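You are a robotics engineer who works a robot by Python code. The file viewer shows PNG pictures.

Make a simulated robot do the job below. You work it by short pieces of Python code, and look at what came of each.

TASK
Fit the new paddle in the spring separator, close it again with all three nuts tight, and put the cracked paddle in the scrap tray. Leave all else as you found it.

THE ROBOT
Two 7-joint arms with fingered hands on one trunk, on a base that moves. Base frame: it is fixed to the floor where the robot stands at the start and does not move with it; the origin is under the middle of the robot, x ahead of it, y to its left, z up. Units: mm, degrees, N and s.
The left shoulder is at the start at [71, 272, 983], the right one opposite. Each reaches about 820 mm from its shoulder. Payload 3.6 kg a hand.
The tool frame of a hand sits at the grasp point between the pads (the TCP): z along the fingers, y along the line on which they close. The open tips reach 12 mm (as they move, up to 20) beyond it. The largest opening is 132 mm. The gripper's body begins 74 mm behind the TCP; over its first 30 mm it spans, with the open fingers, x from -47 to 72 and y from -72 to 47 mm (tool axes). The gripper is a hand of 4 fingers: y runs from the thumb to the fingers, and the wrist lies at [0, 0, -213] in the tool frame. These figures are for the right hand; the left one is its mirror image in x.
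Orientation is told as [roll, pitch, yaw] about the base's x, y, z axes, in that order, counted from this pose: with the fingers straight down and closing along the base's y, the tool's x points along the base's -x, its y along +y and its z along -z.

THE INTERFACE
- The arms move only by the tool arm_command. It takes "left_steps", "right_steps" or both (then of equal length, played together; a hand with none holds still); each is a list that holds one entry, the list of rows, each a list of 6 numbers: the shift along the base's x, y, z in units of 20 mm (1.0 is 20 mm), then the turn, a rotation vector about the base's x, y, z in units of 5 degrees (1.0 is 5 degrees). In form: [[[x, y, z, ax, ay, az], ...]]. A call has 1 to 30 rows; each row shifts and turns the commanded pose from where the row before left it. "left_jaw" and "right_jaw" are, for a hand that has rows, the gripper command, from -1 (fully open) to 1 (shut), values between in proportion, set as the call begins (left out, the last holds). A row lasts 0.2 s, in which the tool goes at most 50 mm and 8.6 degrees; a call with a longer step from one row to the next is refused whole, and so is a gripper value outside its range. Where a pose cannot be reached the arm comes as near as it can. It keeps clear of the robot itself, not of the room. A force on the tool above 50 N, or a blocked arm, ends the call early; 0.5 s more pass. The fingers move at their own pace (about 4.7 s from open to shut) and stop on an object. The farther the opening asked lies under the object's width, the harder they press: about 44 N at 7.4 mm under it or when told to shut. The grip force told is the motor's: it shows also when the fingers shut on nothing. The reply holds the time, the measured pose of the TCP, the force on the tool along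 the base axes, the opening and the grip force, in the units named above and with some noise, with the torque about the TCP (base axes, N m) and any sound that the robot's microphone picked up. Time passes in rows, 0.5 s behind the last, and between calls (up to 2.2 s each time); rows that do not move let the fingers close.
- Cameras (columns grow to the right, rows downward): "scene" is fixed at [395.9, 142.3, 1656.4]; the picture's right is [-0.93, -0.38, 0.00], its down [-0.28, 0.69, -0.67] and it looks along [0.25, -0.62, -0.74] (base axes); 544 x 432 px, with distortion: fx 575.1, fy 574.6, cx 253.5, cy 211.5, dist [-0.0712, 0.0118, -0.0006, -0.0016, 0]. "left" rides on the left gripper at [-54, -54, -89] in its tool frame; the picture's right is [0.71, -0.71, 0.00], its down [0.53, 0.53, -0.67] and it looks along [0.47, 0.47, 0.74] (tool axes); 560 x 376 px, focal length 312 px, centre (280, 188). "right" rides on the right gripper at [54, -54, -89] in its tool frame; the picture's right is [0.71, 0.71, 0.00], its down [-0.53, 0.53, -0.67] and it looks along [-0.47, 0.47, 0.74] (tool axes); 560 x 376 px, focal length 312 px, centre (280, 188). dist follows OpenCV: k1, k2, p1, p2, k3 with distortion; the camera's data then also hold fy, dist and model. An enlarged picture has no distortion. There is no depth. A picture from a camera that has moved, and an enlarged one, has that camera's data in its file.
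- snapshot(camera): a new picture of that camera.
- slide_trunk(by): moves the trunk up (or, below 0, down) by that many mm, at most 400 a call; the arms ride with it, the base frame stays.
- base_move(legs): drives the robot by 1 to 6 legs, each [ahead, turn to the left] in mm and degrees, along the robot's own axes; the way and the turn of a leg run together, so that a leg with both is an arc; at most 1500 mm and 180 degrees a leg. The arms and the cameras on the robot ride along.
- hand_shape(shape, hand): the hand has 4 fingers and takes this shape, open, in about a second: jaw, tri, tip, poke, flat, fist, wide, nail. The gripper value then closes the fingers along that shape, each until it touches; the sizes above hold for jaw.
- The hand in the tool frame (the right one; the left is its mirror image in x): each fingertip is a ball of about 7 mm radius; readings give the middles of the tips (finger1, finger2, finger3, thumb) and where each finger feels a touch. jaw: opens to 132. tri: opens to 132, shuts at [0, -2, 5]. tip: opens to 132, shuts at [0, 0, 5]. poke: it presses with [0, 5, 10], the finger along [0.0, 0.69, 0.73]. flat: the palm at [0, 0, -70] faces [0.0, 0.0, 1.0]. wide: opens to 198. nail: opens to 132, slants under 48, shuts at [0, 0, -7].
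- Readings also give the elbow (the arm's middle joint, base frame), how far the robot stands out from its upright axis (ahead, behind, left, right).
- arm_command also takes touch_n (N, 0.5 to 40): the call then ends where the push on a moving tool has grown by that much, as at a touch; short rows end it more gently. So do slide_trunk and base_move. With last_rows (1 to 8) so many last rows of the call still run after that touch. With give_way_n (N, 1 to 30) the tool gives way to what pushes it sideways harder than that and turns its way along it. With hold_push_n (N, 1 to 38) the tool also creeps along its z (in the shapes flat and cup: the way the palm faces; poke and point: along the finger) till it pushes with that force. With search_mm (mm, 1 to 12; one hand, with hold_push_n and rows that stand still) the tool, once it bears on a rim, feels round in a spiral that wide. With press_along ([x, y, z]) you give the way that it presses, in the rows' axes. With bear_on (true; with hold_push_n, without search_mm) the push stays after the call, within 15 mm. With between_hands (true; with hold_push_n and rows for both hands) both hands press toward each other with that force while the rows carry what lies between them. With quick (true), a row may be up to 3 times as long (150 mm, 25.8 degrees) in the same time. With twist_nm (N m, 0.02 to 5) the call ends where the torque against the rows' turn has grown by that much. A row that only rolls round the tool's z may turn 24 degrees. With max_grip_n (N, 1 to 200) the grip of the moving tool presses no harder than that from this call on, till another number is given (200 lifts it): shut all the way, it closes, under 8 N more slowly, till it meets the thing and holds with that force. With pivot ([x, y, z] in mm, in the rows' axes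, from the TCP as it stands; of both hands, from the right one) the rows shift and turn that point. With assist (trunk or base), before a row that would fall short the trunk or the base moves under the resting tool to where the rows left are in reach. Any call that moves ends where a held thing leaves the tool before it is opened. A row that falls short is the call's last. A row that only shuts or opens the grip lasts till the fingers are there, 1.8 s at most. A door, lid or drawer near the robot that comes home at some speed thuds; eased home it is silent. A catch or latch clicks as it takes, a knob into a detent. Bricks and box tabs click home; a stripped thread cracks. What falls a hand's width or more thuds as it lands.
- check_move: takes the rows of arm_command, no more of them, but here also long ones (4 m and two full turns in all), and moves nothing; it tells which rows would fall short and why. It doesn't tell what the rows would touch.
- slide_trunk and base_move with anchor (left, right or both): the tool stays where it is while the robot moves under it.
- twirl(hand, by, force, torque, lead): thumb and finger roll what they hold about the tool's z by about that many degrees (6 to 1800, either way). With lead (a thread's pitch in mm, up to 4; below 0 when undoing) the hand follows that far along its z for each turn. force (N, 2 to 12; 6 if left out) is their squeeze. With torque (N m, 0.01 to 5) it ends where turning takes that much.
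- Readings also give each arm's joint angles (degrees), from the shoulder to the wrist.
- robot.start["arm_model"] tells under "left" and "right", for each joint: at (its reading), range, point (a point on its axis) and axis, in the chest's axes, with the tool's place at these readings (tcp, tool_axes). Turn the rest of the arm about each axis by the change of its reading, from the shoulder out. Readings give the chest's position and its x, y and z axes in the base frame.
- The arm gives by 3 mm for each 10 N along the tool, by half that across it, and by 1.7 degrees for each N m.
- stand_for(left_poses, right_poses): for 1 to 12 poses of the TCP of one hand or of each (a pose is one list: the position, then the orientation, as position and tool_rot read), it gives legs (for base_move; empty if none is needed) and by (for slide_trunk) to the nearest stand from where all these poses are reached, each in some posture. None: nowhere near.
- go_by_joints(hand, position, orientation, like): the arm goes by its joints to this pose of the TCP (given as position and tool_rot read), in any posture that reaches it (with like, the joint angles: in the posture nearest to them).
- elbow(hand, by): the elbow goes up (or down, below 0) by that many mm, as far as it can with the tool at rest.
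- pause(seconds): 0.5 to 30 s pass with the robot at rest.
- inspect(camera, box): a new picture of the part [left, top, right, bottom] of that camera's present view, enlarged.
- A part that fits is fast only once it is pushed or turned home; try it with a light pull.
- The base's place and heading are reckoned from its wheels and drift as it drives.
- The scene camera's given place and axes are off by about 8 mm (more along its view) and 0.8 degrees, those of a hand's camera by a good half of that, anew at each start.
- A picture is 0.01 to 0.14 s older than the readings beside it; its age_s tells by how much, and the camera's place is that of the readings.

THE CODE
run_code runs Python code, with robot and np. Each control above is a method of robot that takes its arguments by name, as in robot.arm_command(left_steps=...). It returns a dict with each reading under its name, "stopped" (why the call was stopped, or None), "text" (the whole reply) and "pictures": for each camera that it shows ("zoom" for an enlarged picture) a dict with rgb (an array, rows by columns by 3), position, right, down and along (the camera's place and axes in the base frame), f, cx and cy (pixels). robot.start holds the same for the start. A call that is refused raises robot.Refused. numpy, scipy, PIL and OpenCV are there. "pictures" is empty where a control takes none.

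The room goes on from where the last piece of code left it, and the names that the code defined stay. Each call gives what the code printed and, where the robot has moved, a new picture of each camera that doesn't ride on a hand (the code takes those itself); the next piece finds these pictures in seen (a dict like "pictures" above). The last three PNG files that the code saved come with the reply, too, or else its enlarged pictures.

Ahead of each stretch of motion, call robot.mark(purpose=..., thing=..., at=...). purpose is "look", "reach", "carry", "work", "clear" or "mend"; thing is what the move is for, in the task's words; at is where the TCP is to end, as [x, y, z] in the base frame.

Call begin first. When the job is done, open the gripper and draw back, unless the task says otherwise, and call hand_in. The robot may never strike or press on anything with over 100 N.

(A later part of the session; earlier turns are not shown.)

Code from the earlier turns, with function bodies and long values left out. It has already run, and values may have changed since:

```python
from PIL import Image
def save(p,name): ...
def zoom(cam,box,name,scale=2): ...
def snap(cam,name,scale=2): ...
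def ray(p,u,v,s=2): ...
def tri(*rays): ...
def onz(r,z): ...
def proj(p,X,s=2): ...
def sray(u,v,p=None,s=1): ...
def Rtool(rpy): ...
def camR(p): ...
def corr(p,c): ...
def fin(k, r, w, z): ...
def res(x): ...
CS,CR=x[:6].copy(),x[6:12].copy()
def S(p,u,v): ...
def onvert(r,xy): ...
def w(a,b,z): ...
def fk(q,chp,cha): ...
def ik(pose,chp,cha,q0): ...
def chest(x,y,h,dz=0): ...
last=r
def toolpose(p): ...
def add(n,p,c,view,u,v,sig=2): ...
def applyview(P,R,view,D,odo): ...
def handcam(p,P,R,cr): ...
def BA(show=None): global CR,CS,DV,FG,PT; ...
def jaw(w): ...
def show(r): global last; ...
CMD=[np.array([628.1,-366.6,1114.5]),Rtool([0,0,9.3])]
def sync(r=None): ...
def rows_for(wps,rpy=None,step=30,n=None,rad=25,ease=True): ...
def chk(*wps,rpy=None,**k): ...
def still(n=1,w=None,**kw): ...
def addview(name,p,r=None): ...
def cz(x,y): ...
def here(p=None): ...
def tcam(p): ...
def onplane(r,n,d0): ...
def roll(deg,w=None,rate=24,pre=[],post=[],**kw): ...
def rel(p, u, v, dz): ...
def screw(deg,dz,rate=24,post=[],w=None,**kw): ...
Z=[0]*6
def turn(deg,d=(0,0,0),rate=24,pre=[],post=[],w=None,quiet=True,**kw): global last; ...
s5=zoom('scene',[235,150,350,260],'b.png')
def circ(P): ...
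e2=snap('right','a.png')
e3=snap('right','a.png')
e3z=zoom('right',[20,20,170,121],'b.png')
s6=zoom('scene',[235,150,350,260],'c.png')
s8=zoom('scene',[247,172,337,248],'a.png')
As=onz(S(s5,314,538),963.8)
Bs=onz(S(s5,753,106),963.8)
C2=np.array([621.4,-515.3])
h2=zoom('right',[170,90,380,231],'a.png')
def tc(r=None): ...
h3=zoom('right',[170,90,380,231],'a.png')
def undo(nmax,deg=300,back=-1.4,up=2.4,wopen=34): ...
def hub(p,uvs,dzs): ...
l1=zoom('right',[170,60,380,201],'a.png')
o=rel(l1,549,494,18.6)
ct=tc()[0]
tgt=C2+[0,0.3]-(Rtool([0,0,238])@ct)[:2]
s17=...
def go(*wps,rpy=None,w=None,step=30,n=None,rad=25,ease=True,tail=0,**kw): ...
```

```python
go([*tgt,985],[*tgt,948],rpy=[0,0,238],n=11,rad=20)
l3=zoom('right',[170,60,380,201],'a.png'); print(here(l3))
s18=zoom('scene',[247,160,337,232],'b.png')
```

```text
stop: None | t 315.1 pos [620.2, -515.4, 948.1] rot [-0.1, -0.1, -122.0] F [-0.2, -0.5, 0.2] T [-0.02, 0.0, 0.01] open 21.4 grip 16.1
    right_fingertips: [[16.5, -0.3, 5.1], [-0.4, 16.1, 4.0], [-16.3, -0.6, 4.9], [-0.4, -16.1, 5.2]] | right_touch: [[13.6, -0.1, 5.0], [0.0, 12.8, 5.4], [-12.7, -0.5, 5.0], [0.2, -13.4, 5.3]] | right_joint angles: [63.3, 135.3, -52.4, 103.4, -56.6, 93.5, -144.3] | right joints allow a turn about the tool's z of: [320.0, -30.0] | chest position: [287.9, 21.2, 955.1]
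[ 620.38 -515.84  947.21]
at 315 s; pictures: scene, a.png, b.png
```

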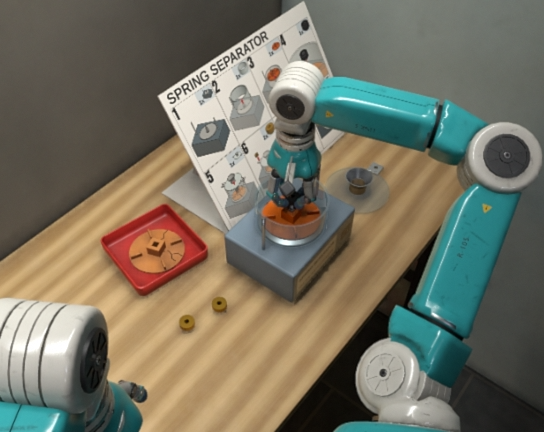

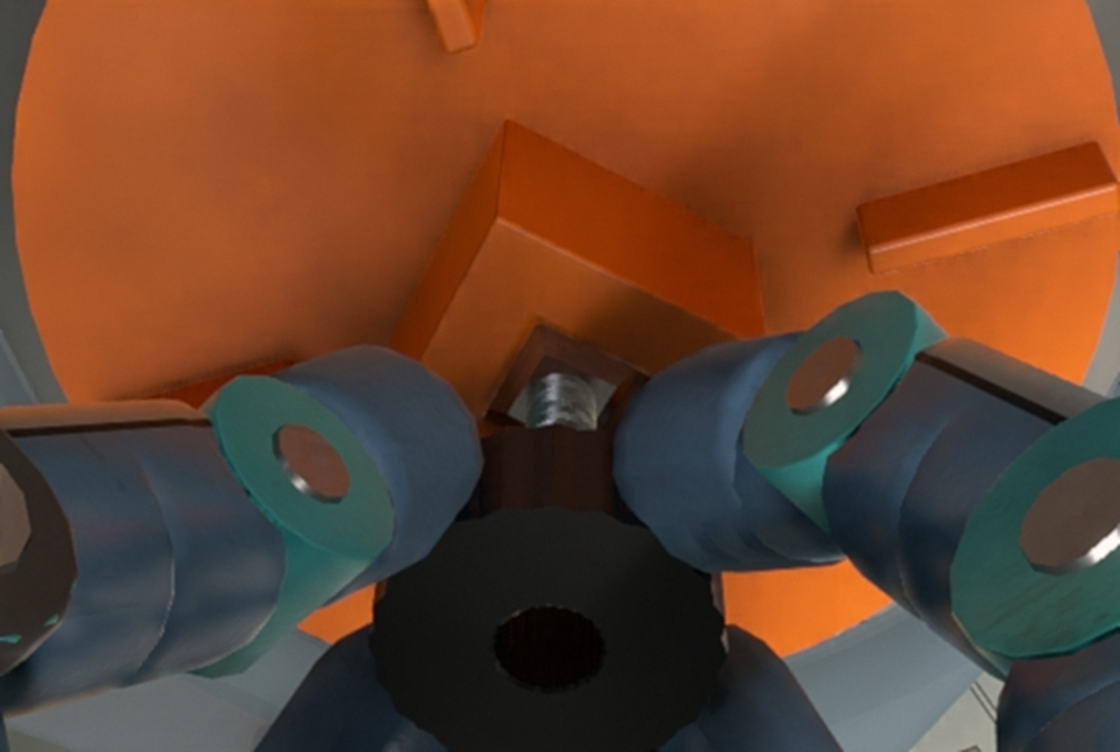

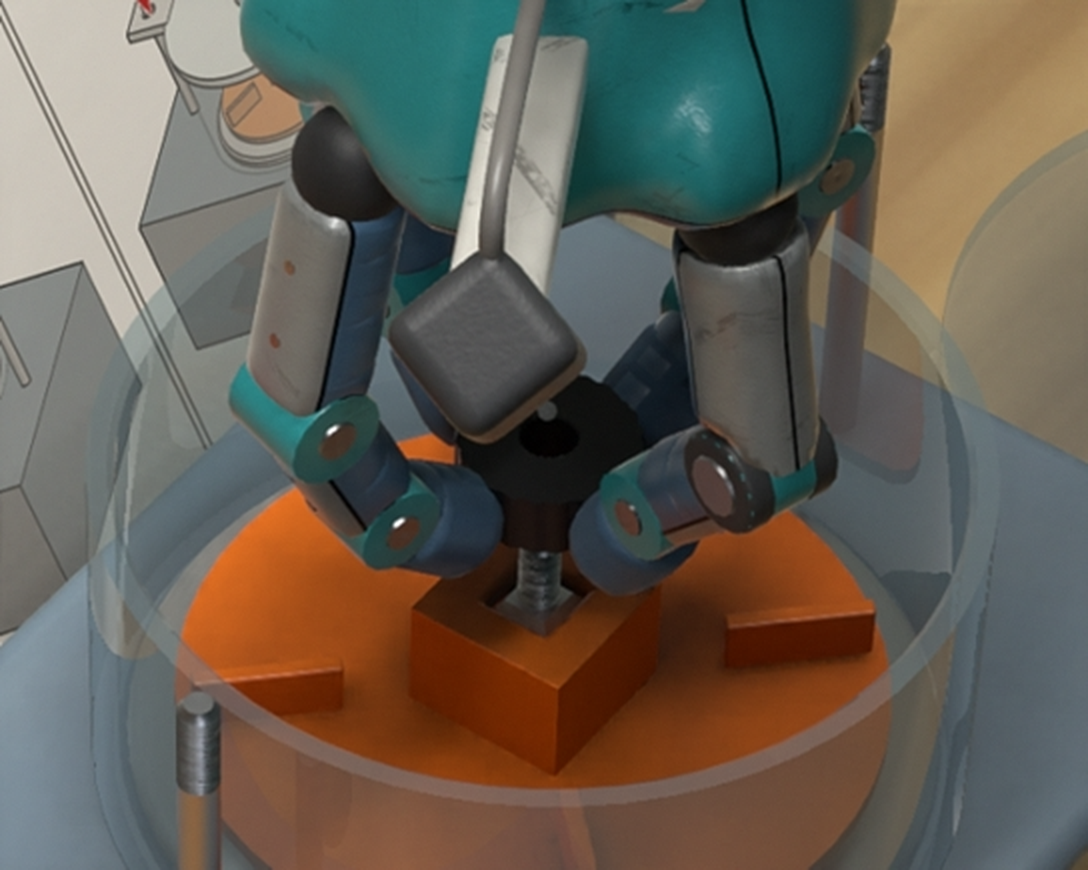

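```python
n_=onz(S(s18,549,437),947.3); sp=onz(S(s17,541,535),927.8); print(n_,sp)
print(rel(l3,550,648,0.3),rel(l3,564,400,947.6-914.3), rel(l3,498,216,947.6-915.3)-np.r_[18.3*np.cos(np.radians(120)),18.3*np.sin(np.radians(120)),0])
d=np.clip((sp-n_)[:2],-1,1)*0.6
r=go(CMD[0]+[d[0],d[1],-2],CMD[0]+[d[0],d[1],-16],n=9,rad=1,ease=False,touch_n=3.5)
l4=zoom('right',[170,90,380,231],'a.png'); print(here(l4))
```

```text
[ 621.32 -515.66  947.3 ] [ 621.58 -515.02  927.8 ]
[ 0.72 -1.07 -0.3 ] [  1.01  -0.4  -33.3 ] [  1.09   0.01 -32.32]
stop: stopped in row 9 (right hand): the force on the tool changed by as much as was asked; the commanded pose now lies on the row's line, as far along as the tool got | t 317.8 pos [621.2, -516.8, 934.3] rot [0.0, -0.3, -122.3] F [1.0, 0.7, 2.3] T [0.04, 0.03, -0.01] open 21.2 grip 16.2
    right_fingertips: [[16.5, -0.3, 5.1], [-0.4, 16.1, 4.0], [-16.3, -0.6, 4.9], [-0.4, -16.9, 4.9]] | right_touch: [[13.4, 0.3, 5.4], [0.2, 12.4, 4.9], [-13.4, -0.4, 4.9], [0.0, -13.8, 5.1]] | right_joint angles: [63.2, 135.6, -54.4, 105.1, -56.9, 91.0, -144.0] | right joints allow a turn about the tool's z of: [320.0, -30.0] | chest position: [288.0, 21.4, 955.0] | stopped in row 9 (right hand): the force on the tool changed by as much as was asked; the commanded pose now lies on the row's line, as far along as the tool got
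[ 620.88 -516.72  934.39]
at 318 s; pictures: scene, a.png
```

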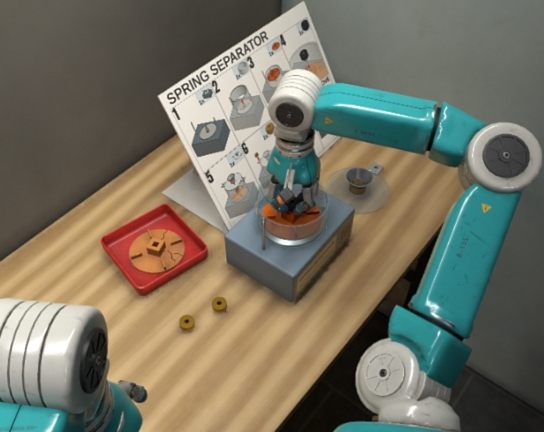

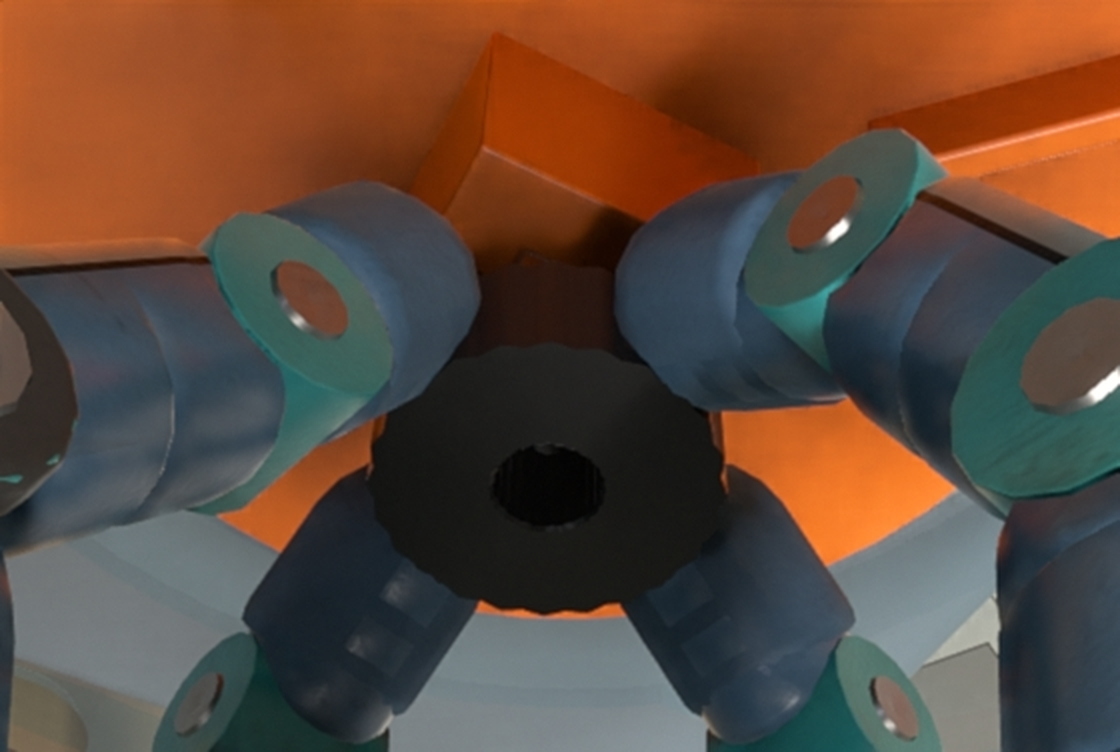

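```python
robot.mark(purpose='work',thing='paddle nut',at=[621.4,-515.3,930.5])
r=turn(-300,(0.2,0.5,-1.1),rate=18,post=[Z]*2,twist_nm=0.25); print(tc())
l5=zoom('right',[170,90,380,231],'a.png'); print(toolpose(l5)[0])
```

```text
-300 stop: None t 322.1 [621.4, -515.7, 932.9] [-0.1, -0.2, -62.3] F [-2.02, 0.54, 0.81] T [0.01, 0.01, 0.04] o 21.3 g 15.9 j [84.0, 151.0] [[12.7, -0.3, 3.5], [-0.4, 13.4, 5.4], [-12.5, -0.7, 4.3], [0.0, -13.6, 5.2]] []
(array([ 0.22, -0.25,  0.  ]), array([-0.33,  0.08, -0.  ]))
[ 620.47 -515.63  933.45]
at 322 s; pictures: scene, a.png
```

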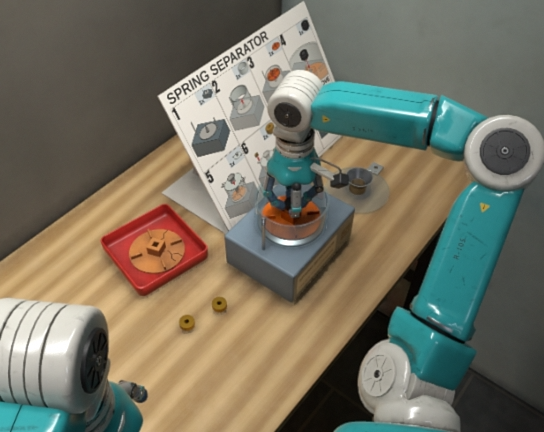

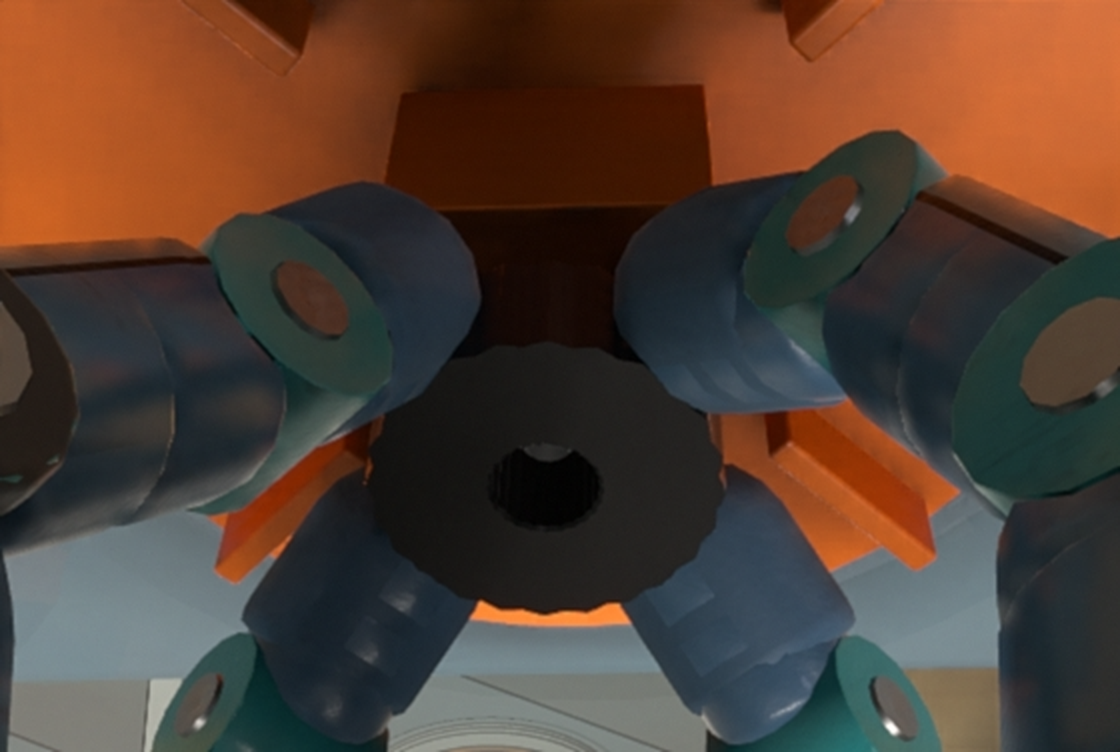

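```python
def back(deg=300,wopen=34,dz=0):
    F=np.array(last.get('right_mean force',[0,0,0])); c=np.clip(F[:2]*0.07+0.35*tc()[1][:2],-.6,.6)
    return turn(deg,(c[0],c[1],dz),rate=22.5,pre=[Z],w=wopen,twist_nm=0.4)
def doup(n,deg=300,wopen=34,dzb=0):
    for i in range(n):
        r=back(deg,wopen,dzb)
        if r['stopped'] or 'out of reach' in r['text']: return 'stop on return'
        r=turn(-deg,(0,0,-deg/360),rate=22.5,pre=[Z],post=[Z]*2,w=0,twist_nm=0.2)
        if r['stopped'] or 'out of reach' in r['text']: return 'stop'
        if np.abs(r['right_mean force']).max()>12: return 'force'
print(doup(3))
l6=zoom('right',[170,90,380,231],'a.png'); print(toolpose(l6)[0])
```

```text
300 stop: None t 326.4 [621.5, -516.6, 933.0] [0.1, -0.1, -122.2] F [0.5, -0.3, 0.0] T [-0.02, 0.0, -0.02] o 32.8 g 0.0 j [101.2, -138.3] None []
-300 stop: None t 330.8 [621.9, -515.9, 931.2] [-0.1, -0.2, -62.2] F [0.84, 1.87, 0.17] T [0.0, 0.02, 0.02] o 21.2 g 15.4 j [84.0, 151.1] [[13.7, -0.3, 3.7], [0.0, 12.9, 5.7], [-12.7, 0.6, 4.4], [-0.1, -12.8, 4.8]] []
300 stop: None t 335.1 [620.8, -516.7, 930.3] [0.2, -0.3, -122.1] F [-0.4, 0.0, 0.5] T [0.03, 0.03, 0.0] o 33.2 g 0.0 j [101.5, -138.0] None []
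-300 stop: None t 339.8 [620.5, -515.8, 929.9] [-0.2, -0.2, -62.1] F [0.77, 0.97, 0.12] T [0.01, 0.0, 0.02] o 22.4 g 11.6 j [84.2, 151.6] [[13.6, -0.2, 4.5], [-0.5, 12.8, 4.8], [-11.8, 0.6, 4.5], [0.2, -12.7, 4.9]] []
300 stop: None t 344.0 [620.9, -516.1, 930.4] [-0.1, -0.1, -121.9] F [0.1, -0.4, 0.2] T [0.02, 0.0, -0.01] o 34.9 g 0.1 j [101.5, -138.4] None []
-300 stop: None t 348.4 [621.3, -515.7, 929.1] [0.0, -0.2, -62.1] F [0.4, 1.26, 0.4] T [0.04, -0.01, 0.03] o 22.6 g 16.2 j [84.3, 151.9] [[14.2, 0.0, 6.7], [-0.1, 13.3, 4.3], [-12.1, -0.2, 5.8], [0.8, -12.7, 4.0]] []
None
[ 621.36 -515.86  929.03]
at 348 s; pictures: scene, a.png
```

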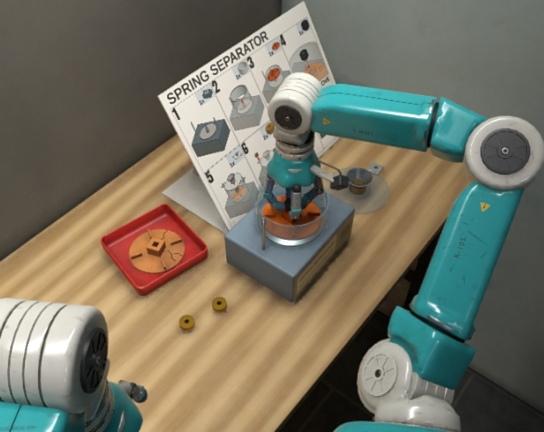

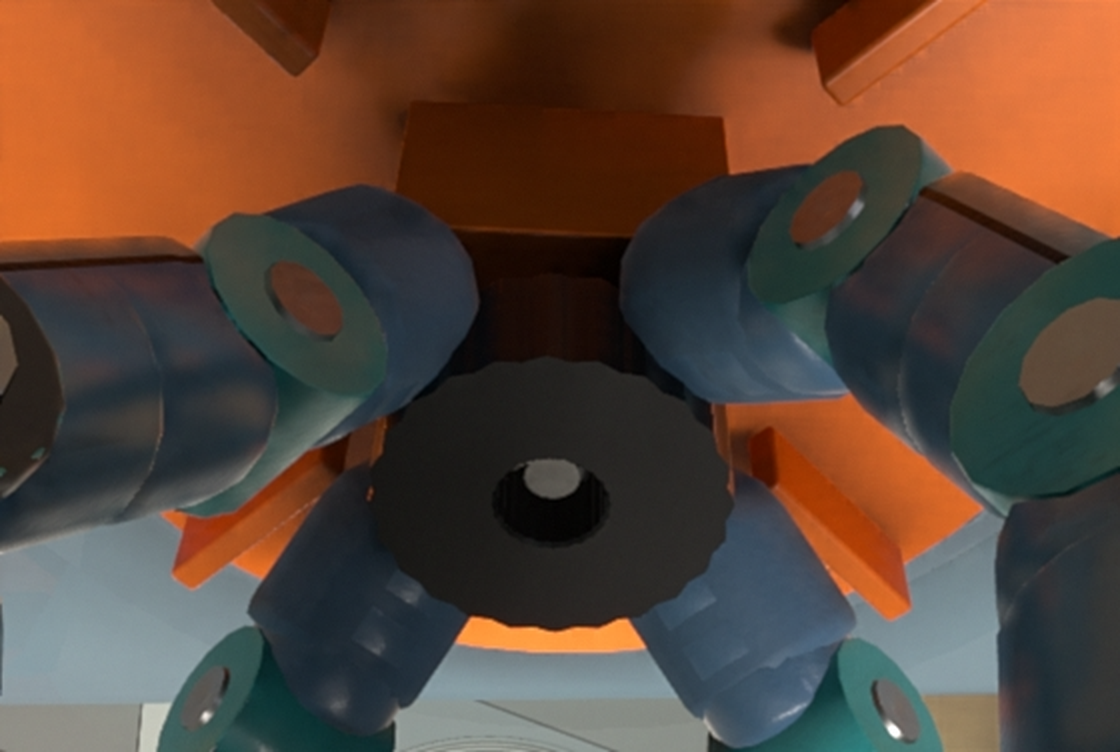

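```python
def final(fast,total,tw=0.25,**kw):
    nf=int(np.ceil(fast/22.5)); ns=27-nf; a=(total-fast)/ns
    pre=[Z]+[[0,0,-fast/360/nf/20,0,0,-fast/nf/5]]*nf
    return turn(-(total-fast),(0,0,-(total-fast)/360),rate=a+1e-3,pre=pre,post=[Z]*2,w=0,twist_nm=tw,**kw)
r=back(300,34,1.8)
if not r['stopped']: r=final(170,300); print(r['text'].split('\n')[-1])
l7=zoom('right',[170,90,380,231],'a.png'); print(toolpose(l7)[0])
```

```text
300 stop: None t 352.7 [620.8, -515.8, 929.9] [0.3, -0.2, -122.1] F [-0.5, 0.2, 0.3] T [0.0, 0.0, -0.01] o 34.6 g 0.1 j [101.5, -137.9] None []
-130 stop: None t 360.6 [621.4, -515.6, 928.7] [0.0, -0.2, -61.8] F [-0.09, 1.2, 0.03] T [0.0, 0.0, 0.18] o 21.4 g 16.0 j [84.8, 152.0] [[14.0, -0.3, 5.3], [-0.4, 13.1, 4.9], [-13.4, 0.7, 4.9], [-0.1, -12.7, 5.6]] []
chest axes: [[0.9748, 0.1604, -0.1553], [-0.1624, 0.9867, 0.0], [0.1532, 0.0253, 0.9879]]
[ 620.65 -515.58  928.16]
at 361 s; pictures: scene, a.png
```

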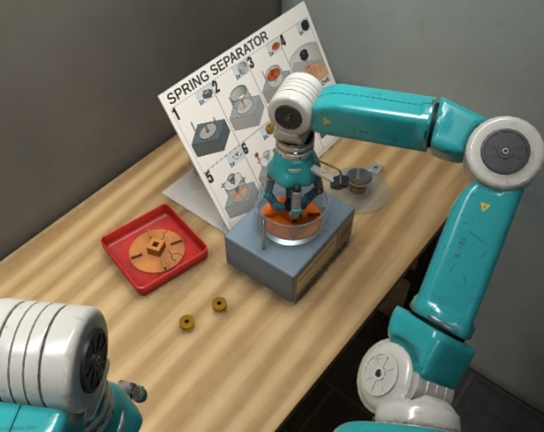

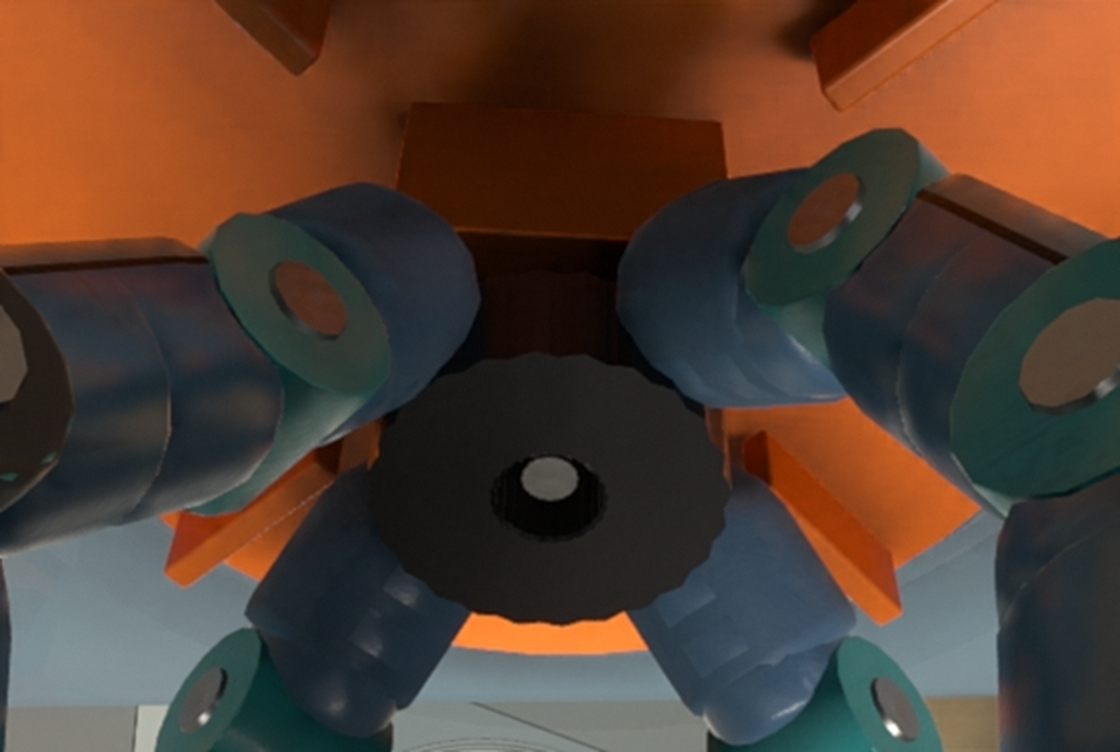

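```python
r=turn(-14,(0,0,0),rate=2,pre=[Z],post=[Z]*2,w=0,max_grip_n=30,twist_nm=0.2)
l8=zoom('right',[170,90,380,231],'a.png')
def pair(p,q,name,box=(170,120,390,330),g=0.55):
    ims=[Image.fromarray(np.clip((x['rgb']/255.)**g*255,0,255).astype(np.uint8)).crop(box) for x in (p,q)]
    W,H=ims[0].size; im=Image.new('RGB',(W*6,H*3))
    for i,m in enumerate(ims): im.paste(m.resize((W*3,H*3),Image.LANCZOS),(i*W*3,0))
    im.save(name)
pair(l7,l8,'a.png')
```

```text
-14 stop: None t 363.5 [621.3, -515.8, 928.4] [-0.3, 0.2, -75.5] F [-1.97, 0.52, -0.13] T [-0.01, 0.04, 0.31] o 21.7 g 29.7 j [83.3, 164.2] [[12.8, -0.1, 5.1], [-0.5, 12.8, 5.1], [-13.1, 0.1, 4.9], [-0.2, -13.5, 4.0]] []
at 364 s; pictures: scene, a.png
```

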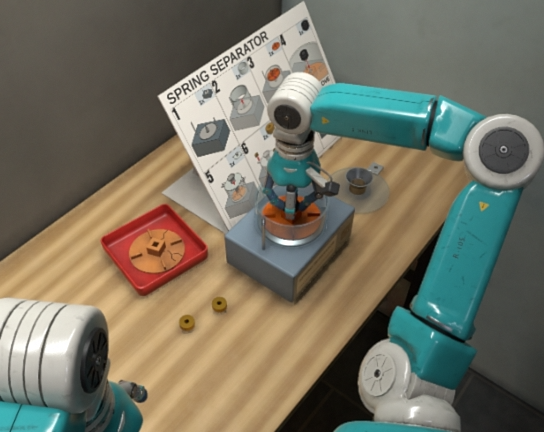

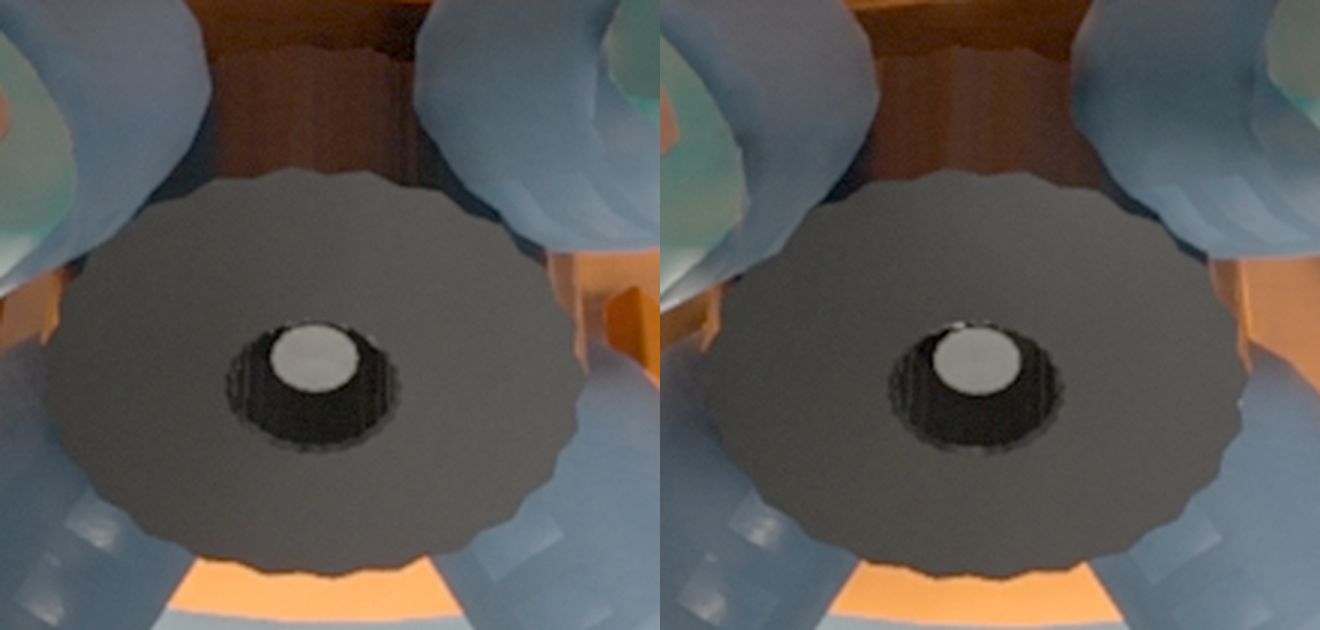

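```python
from scipy.ndimage import map_coordinates, gaussian_filter
def edges(p,c,rx,ry,angs,span=0.25,sign=None):
    G=gaussian_filter(p['rgb'].astype(float).mean(2),0.6); out=[]
    for a in np.radians(angs):
        t=np.linspace(1-span,1+span,81); u=c[0]+rx*t*np.cos(a); v=c[1]+ry*t*np.sin(a)
        pr=map_coordinates(G,[(v+.5)/2-.5,(u+.5)/2-.5],order=3); g=np.gradient(pr); g=np.abs(g) if sign is None else g*sign
        k=np.argmax(g); w=np.clip(g-0.5*g[k],0,None)*(np.abs(np.arange(81)-k)<14); tt=(w*t).sum()/w.sum()
        out.append((c[0]+rx*tt*np.cos(a),c[1]+ry*tt*np.sin(a)))
    return out
def depth(p,cs,ch,z):
    t=tcam(p)
    a,ra=circ([onz(ray(t,*e),z) for e in edges(p,cs,28,22,np.arange(-20,201,8),0.3,-1)])
    b,rb=circ([onz(ray(t,*e),z) for e in edges(p,ch,57,45,np.arange(-40,221,6),0.15,1)])
    d=np.array([-1,1])/2**.5; cam=t['position']; tan=np.linalg.norm(b-cam[:2])/(z-cam[2])
    return round(-((a-b)@d)/tan,3),round((a-b)@[.707,.707],3),round(ra,2),round(rb,2)
print('found',depth(h2,(559,453),(558,471),0),depth(h3,(545,459),(545,477),1.3))
print('l6',depth(l6,(552,478),(551,502),-2),'l7',depth(l7,(550,479),(549,497),-1.5),'l8',depth(l8,(551,481),(550,498),-1.5))
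```

```text
found (np.float64(2.076), np.float64(-0.06), np.float64(2.06), np.float64(4.15)) (np.float64(2.144), np.float64(0.043), np.float64(2.02), np.float64(4.15))
l6 (np.float64(2.871), np.float64(0.09), np.float64(2.01), np.float64(4.2)) l7 (np.float64(2.089), np.float64(0.106), np.float64(2.03), np.float64(4.11)) l8 (np.float64(2.114), np.float64(0.142), np.float64(2.04), np.float64(4.17))
at 364 s; pictures: none, as the robot has not moved
```

```python
here(l8); CMD[1]=Rtool([0,0,-75.9])
robot.mark(purpose='clear',thing='paddle nut',at=[621.3,-515.6,929])
still(1,w=34); here(); CMD[1]=Rtool(last['right_tool_rot'])
robot.mark(purpose='reach',thing='lid of the spring separator',at=[546.3,-715.5,819.5])
go([621.3,-515.6,1003],[546.3,-715.5,1003],[546.3,-715.5,860],rpy=[0,0,-35.7],n=19,rad=35,w=68)
m1=snap('right','a.png'); print(here(m1))
s19=zoom('scene',[247,172,337,248],'b.png')
```

```text
stop: None | t 364.5 pos [621.6, -515.4, 930.2] rot [-0.1, 0.1, -76.0] F [-0.5, 0.2, 0.4] T [0.0, -0.02, -0.02] open 34.3 grip 0.1
    right_mean force: [-1.1, 0.64, -1.25] | right_fingertips: [[23.4, 0.8, 4.9], [-0.2, 22.6, 4.7], [-23.2, -0.8, 5.3], [0.1, -22.9, 5.0]] | right_joint angles: [49.3, 140.1, -49.7, 104.8, -50.3, 83.4, 164.6] | right joints allow a turn about the tool's z of: [10.0, -350.0] | chest position: [287.4, 20.8, 955.4]
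stop: None | t 368.8 pos [545.3, -714.8, 857.1] rot [0.4, 0.1, -35.8] F [-0.5, -0.7, 0.0] T [0.01, -0.01, -0.01] open 68.4 grip 0.0
    right_fingertips: [[40.0, -0.1, 4.7], [-0.2, 40.5, 5.2], [-40.6, -0.5, 5.3], [0.7, -40.8, 4.7]] | right_joint angles: [66.4, 134.2, -88.5, 75.1, -55.0, 80.1, 88.2] | right joints allow a turn about the tool's z of: [90.0, -260.0] | chest position: [288.3, 21.1, 953.3]
[ 545.35 -714.29  857.96]
at 369 s; pictures: scene, a.png, b.png
```

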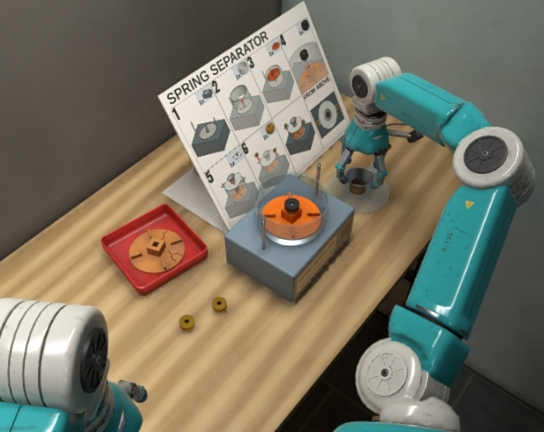

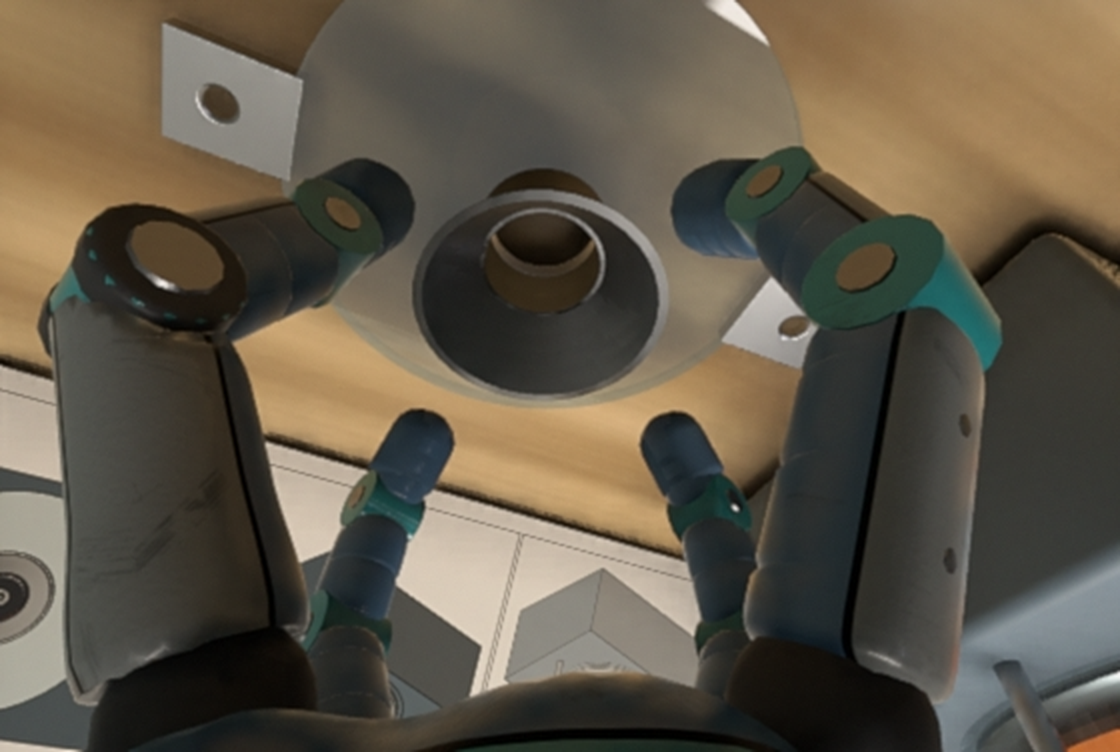

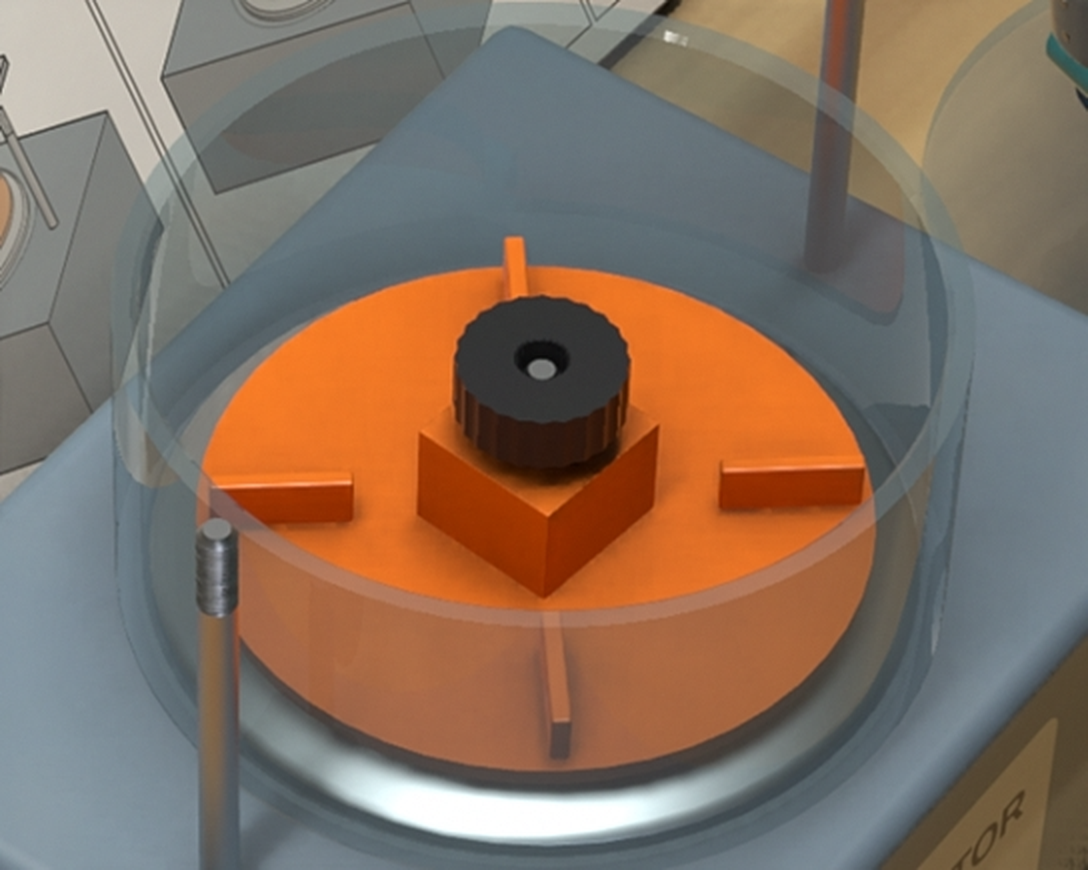

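```python
def cen(p,c,rx,ry,angs,span,sign,z): return circ([onz(S(p,*e),z) for e in edges(p,c,rx,ry,angs,span,sign)])
for p in (s8,s19): print(cen(p,(542,358),28,20,np.arange(130,411,6),0.25,1,930.2),cen(p,(542,369),14,10,np.arange(130,411,10),0.4,-1,930.2))
hA,hB=rel(m1,795,327,52.5),rel(m1,217,103,52.5); o=(hA+hB)/2; print(o,np.linalg.norm(hA-hB),np.degrees(np.arctan2(*(hA-hB)[1::-1])))
print(circ([rel(m1,*uv,17.3) for uv in [(541,189),(541,399),(414,292),(668,292)]]))
CMD[1]=Rtool([0.3,0.1,-35.8])
go(CMD[0]+[0.7*o[0],0.7*o[1],-37.5],rpy=[0,0,-35.7],n=6)
still(2,w=0,max_grip_n=16); print(tc())
m2=snap('right','a.png'); print(here(m2))
```

```text
(array([ 621.55, -514.84]), np.float64(4.055913340623785)) (array([ 620.86, -513.  ]), np.float64(2.044572300854365))
(array([ 621.53, -514.81]), np.float64(4.067425572833433)) (array([ 620.87, -513.  ]), np.float64(2.042754874974623))
[  0.7   -1.5  -52.51] 158.58378532524 76.16147873558837
(array([ 0.29, -0.97]), np.float64(27.190761745645837))
stop: None | t 370.2 pos [546.3, -717.7, 821.6] rot [0.1, -0.3, -35.8] F [0.2, -0.3, 0.2] T [-0.03, 0.01, 0.03] open 68.4 grip 0.1
    right_fingertips: [[40.0, -0.1, 4.7], [-0.2, 40.5, 5.2], [-40.6, -0.5, 5.3], [0.7, -40.8, 4.7]] | right_joint angles: [66.1, 132.8, -93.9, 77.5, -53.8, 73.1, 88.2] | right joints allow a turn about the tool's z of: [90.0, -260.0] | chest position: [288.5, 20.9, 953.3]
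stop: None | t 372.4 pos [546.1, -717.7, 821.5] rot [0.2, -0.4, -35.9] F [-0.2, 0.0, 0.2] T [0.02, -0.02, 0.02] open 30.9 grip 16.4
    right_mean force: [0.02, -0.18, 0.25] | right_fingertips: [[21.4, 0.4, 3.8], [-0.6, 22.2, 3.7], [-20.5, 0.1, 4.5], [0.7, -20.3, 3.9]] | right_touch: [[17.1, -0.5, 3.7], [0.4, 18.1, 4.3], [-17.3, -0.3, 4.1], [0.5, -16.4, 3.6]] | right_joint angles: [66.2, 132.8, -93.9, 77.5, -53.8, 73.1, 88.2] | right joints allow a turn about the tool's z of: [90.0, -260.0] | chest position: [288.4, 20.9, 953.3]
(array([0.17, 0.9 , 0.  ]), array([0.39, 0.83, 0.  ]))
[ 546.16 -717.48  821.26]
at 372 s; pictures: scene, a.png
```

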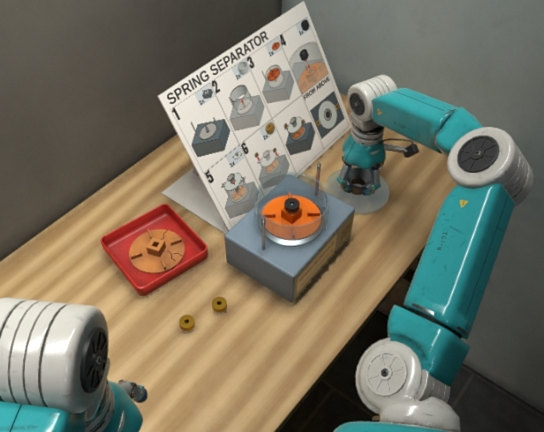

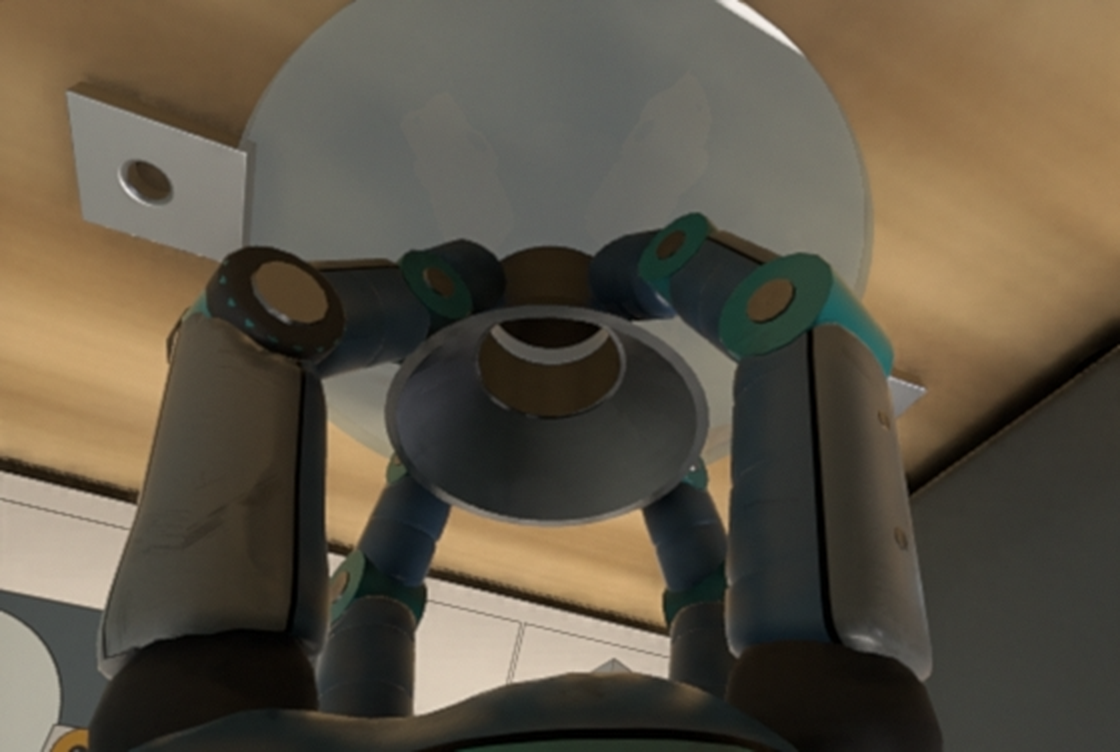

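```python
def lidpose(p,hb,cb,ca,dz):
    B_=rel(p,*hb,dz); cB=rel(p,*cb,dz); cA=rel(p,*ca,dz); u=(cA-cB)/np.linalg.norm(cA-cB)
    return (B_+u*79.5)[:2],round(np.degrees(np.arctan2(u[1],u[0])),2),round(np.linalg.norm(cA-cB),1)
print('seated',lidpose(e3,(137,166),(60,67),(915,407),14.3))
print('before grip',lidpose(e2,(144,164),(69,68),(915,407),15.6)[0])
c_,a_,l_=lidpose(m2,(146,181),(68,92),(926,389),15.6); print('now',c_,a_,l_)
YL=-35.85+(74.8-a_); tgt=C2-[0.4,0.7]; print(YL,tgt)
CMD[1]=Rtool([0.1,-0.2,-35.85])
robot.mark(purpose='carry',thing='lid of the spring separator',at=[*tgt,964.5])
go([546.1,-717.5,1008],[*tgt,1008],[*tgt,990],rpy=[0,0,YL],n=22,rad=22)
m3=zoom('right',[20,10,170,111],'a.png'); print(here(m3))
s20=zoom('scene',[235,150,350,260],'b.png')
m3f=snap('right','c.png')
```

```text
seated (array([0.37, 0.01]), np.float64(75.31), np.float64(181.8))
before grip [0.65 0.5 ]
now [-0.16  0.99] 77.74 181.1
-38.79 [ 621. -516.]
stop: None | t 377.3 pos [622.9, -515.2, 988.5] rot [-0.2, 0.0, -38.4] F [0.0, -1.0, -1.9] T [-0.02, -0.01, 0.01] open 30.9 grip 15.7
    right_fingertips: [[21.4, 0.4, 3.8], [-0.6, 22.2, 3.7], [-20.5, 0.1, 4.5], [0.7, -20.3, 3.9]] | right_touch: [[16.6, 0.1, 3.8], [-0.4, 17.9, 3.9], [-16.9, -0.2, 5.5], [-0.6, -15.5, 3.3]] | right_joint angles: [55.9, 136.3, -42.4, 97.1, -53.0, 98.5, 129.9] | right joints allow a turn about the tool's z of: [50.0, -310.0] | chest position: [288.4, 20.9, 953.8]
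[ 622.1  -515.5   988.22]
at 377 s; pictures: scene, a.png, b.png, c.png
```

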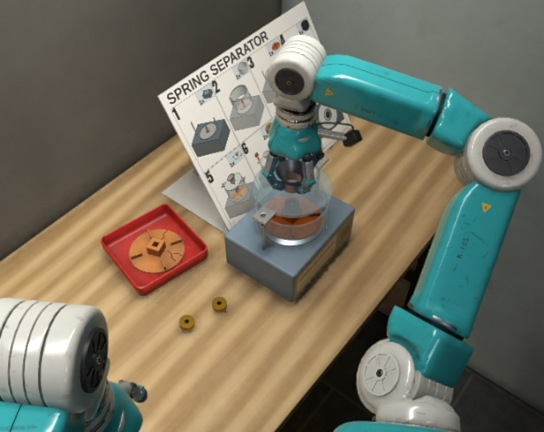

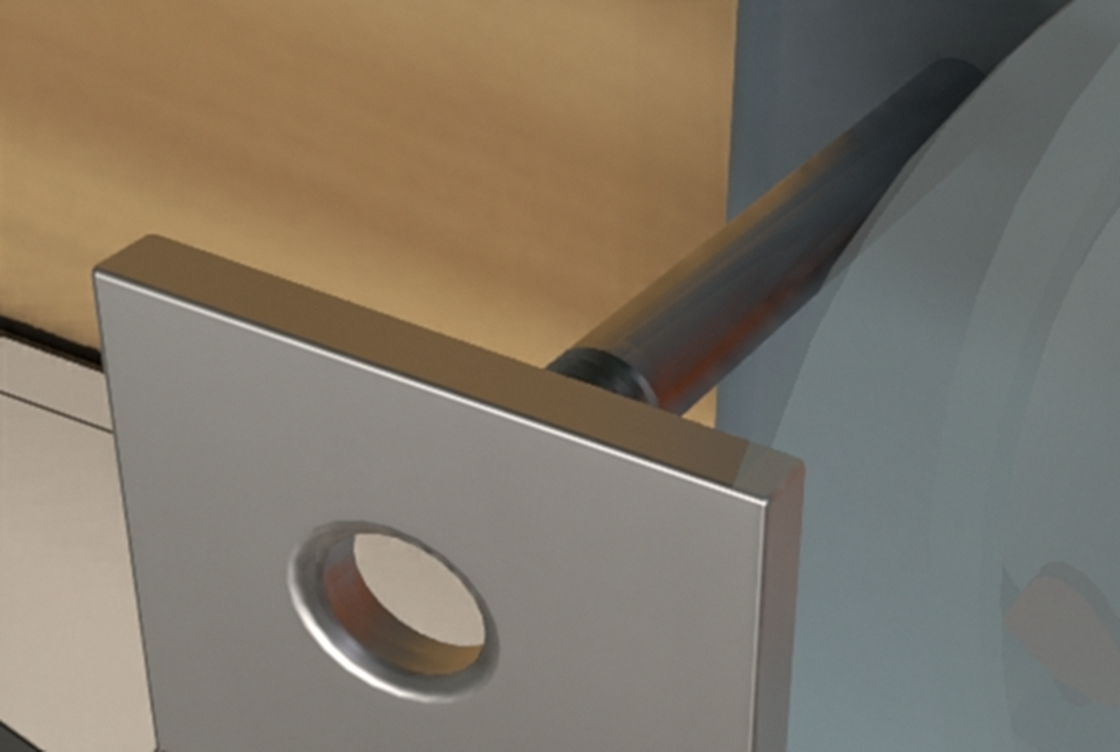

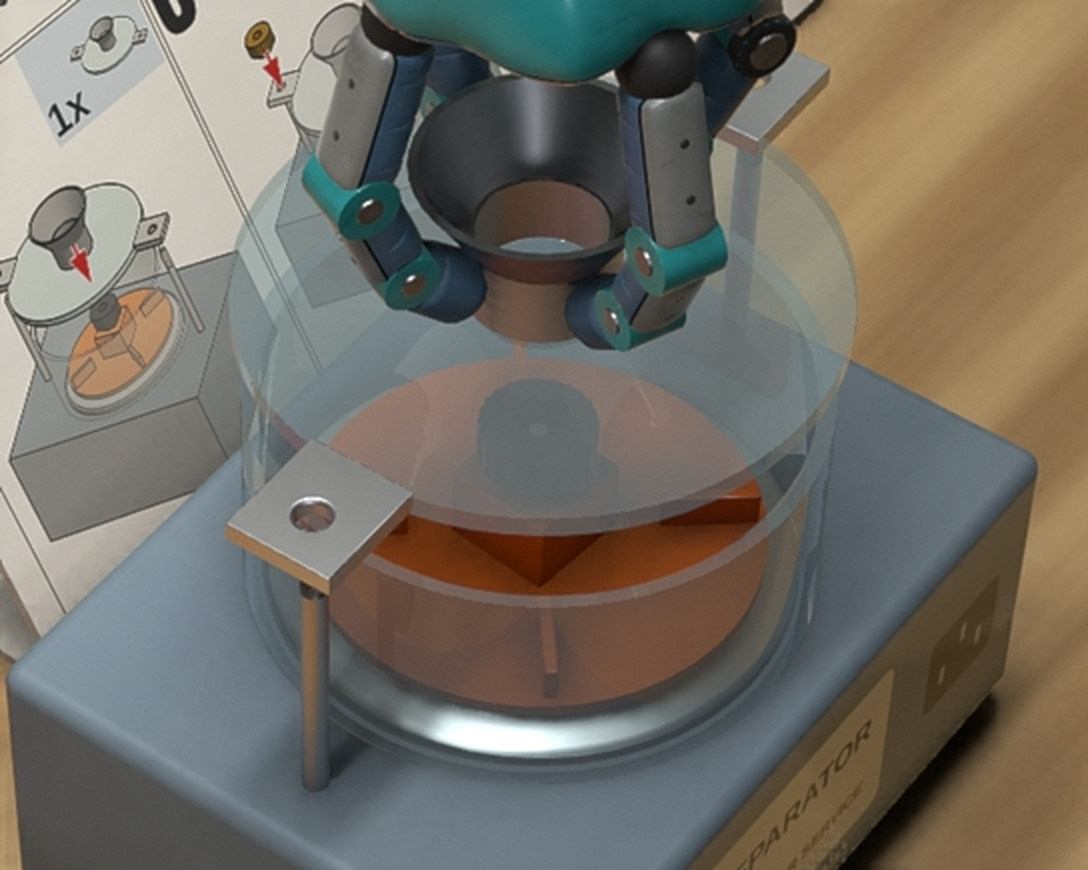

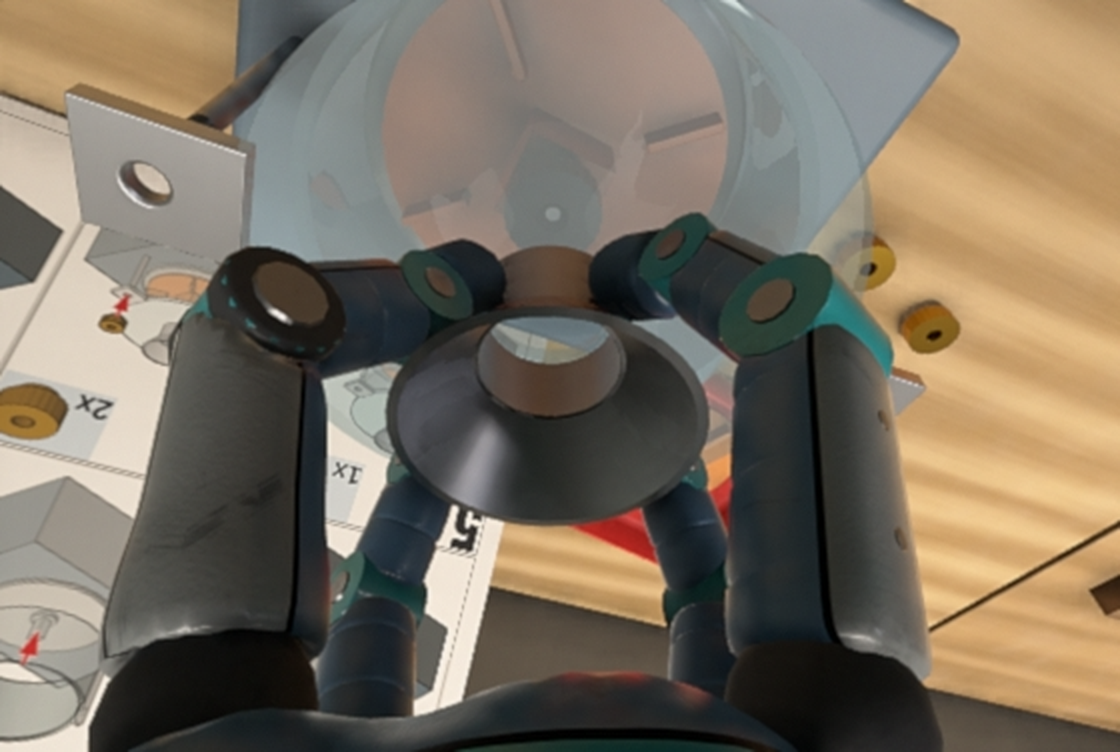

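```python
for z in (971.7,972.7,973.7):
    print(z,'A',onz(S(s20,312,514),z)[:2]-As[:2],'cornerA',onz(S(s20,329,581),z)[:2]-onz(S(s5,328,651),948.6)[:2],'cornerB',onz(S(s20,828,69),z)[:2]-onz(S(s5,825,153),948.6)[:2])
print('seated hole A',onz(S(s5,313,588),948.6)[:2]-As[:2],'B',onz(S(s5,748,157),948.6)[:2]-Bs[:2])
print('tri B',tri(S(s20,828,69),ray(corr(m3,CR),95,272)),tri(S(s6,822,151),ray(corr(e3z,CR),74,100)))
print('tri A',tri(S(s20,329,581),ray(corr(m3f,CR),925,386)),tri(S(s6,332,654),ray(corr(e3,CR),915,407)))
print('holeB',rel(m3,393,611,15.6),'studB',[rel(m3,603,394,dz) for dz in (41,42,43)],'thread start z',onvert(S(s17,864,119),Bs))
```

```text
971.7 A [0.12 0.7 ] cornerA [-0.75  1.27] cornerB [ 1.81 -1.75]
972.7 A [-0.22  1.53] cornerA [-1.08  2.08] cornerB [ 1.55 -0.67]
973.7 A [-0.56  2.37] cornerA [-1.4   2.89] cornerB [1.29 0.4 ]
seated hole A [0.19 0.2 ] B [-0.01  0.25]
tri B (array([ 587.13, -601.12,  971.5 ]), [0.2, 0.2]) (array([ 587.18, -602.7 ,  945.97]), [0.3, 0.3])
tri A (array([ 633.2 , -423.36,  970.1 ]), [0.1, 0.1]) (array([ 633.06, -424.15,  947.22]), [0.1, 0.1])
holeB [-19.74 -76.19 -15.41] studB [array([-21.18, -76.58, -40.8 ]), array([-20.76, -77.12, -41.8 ]), array([-20.33, -77.65, -42.8 ])] thread start z [ 600.74 -592.08  948.25]
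at 377 s; pictures: none, as the robot has not moved
```

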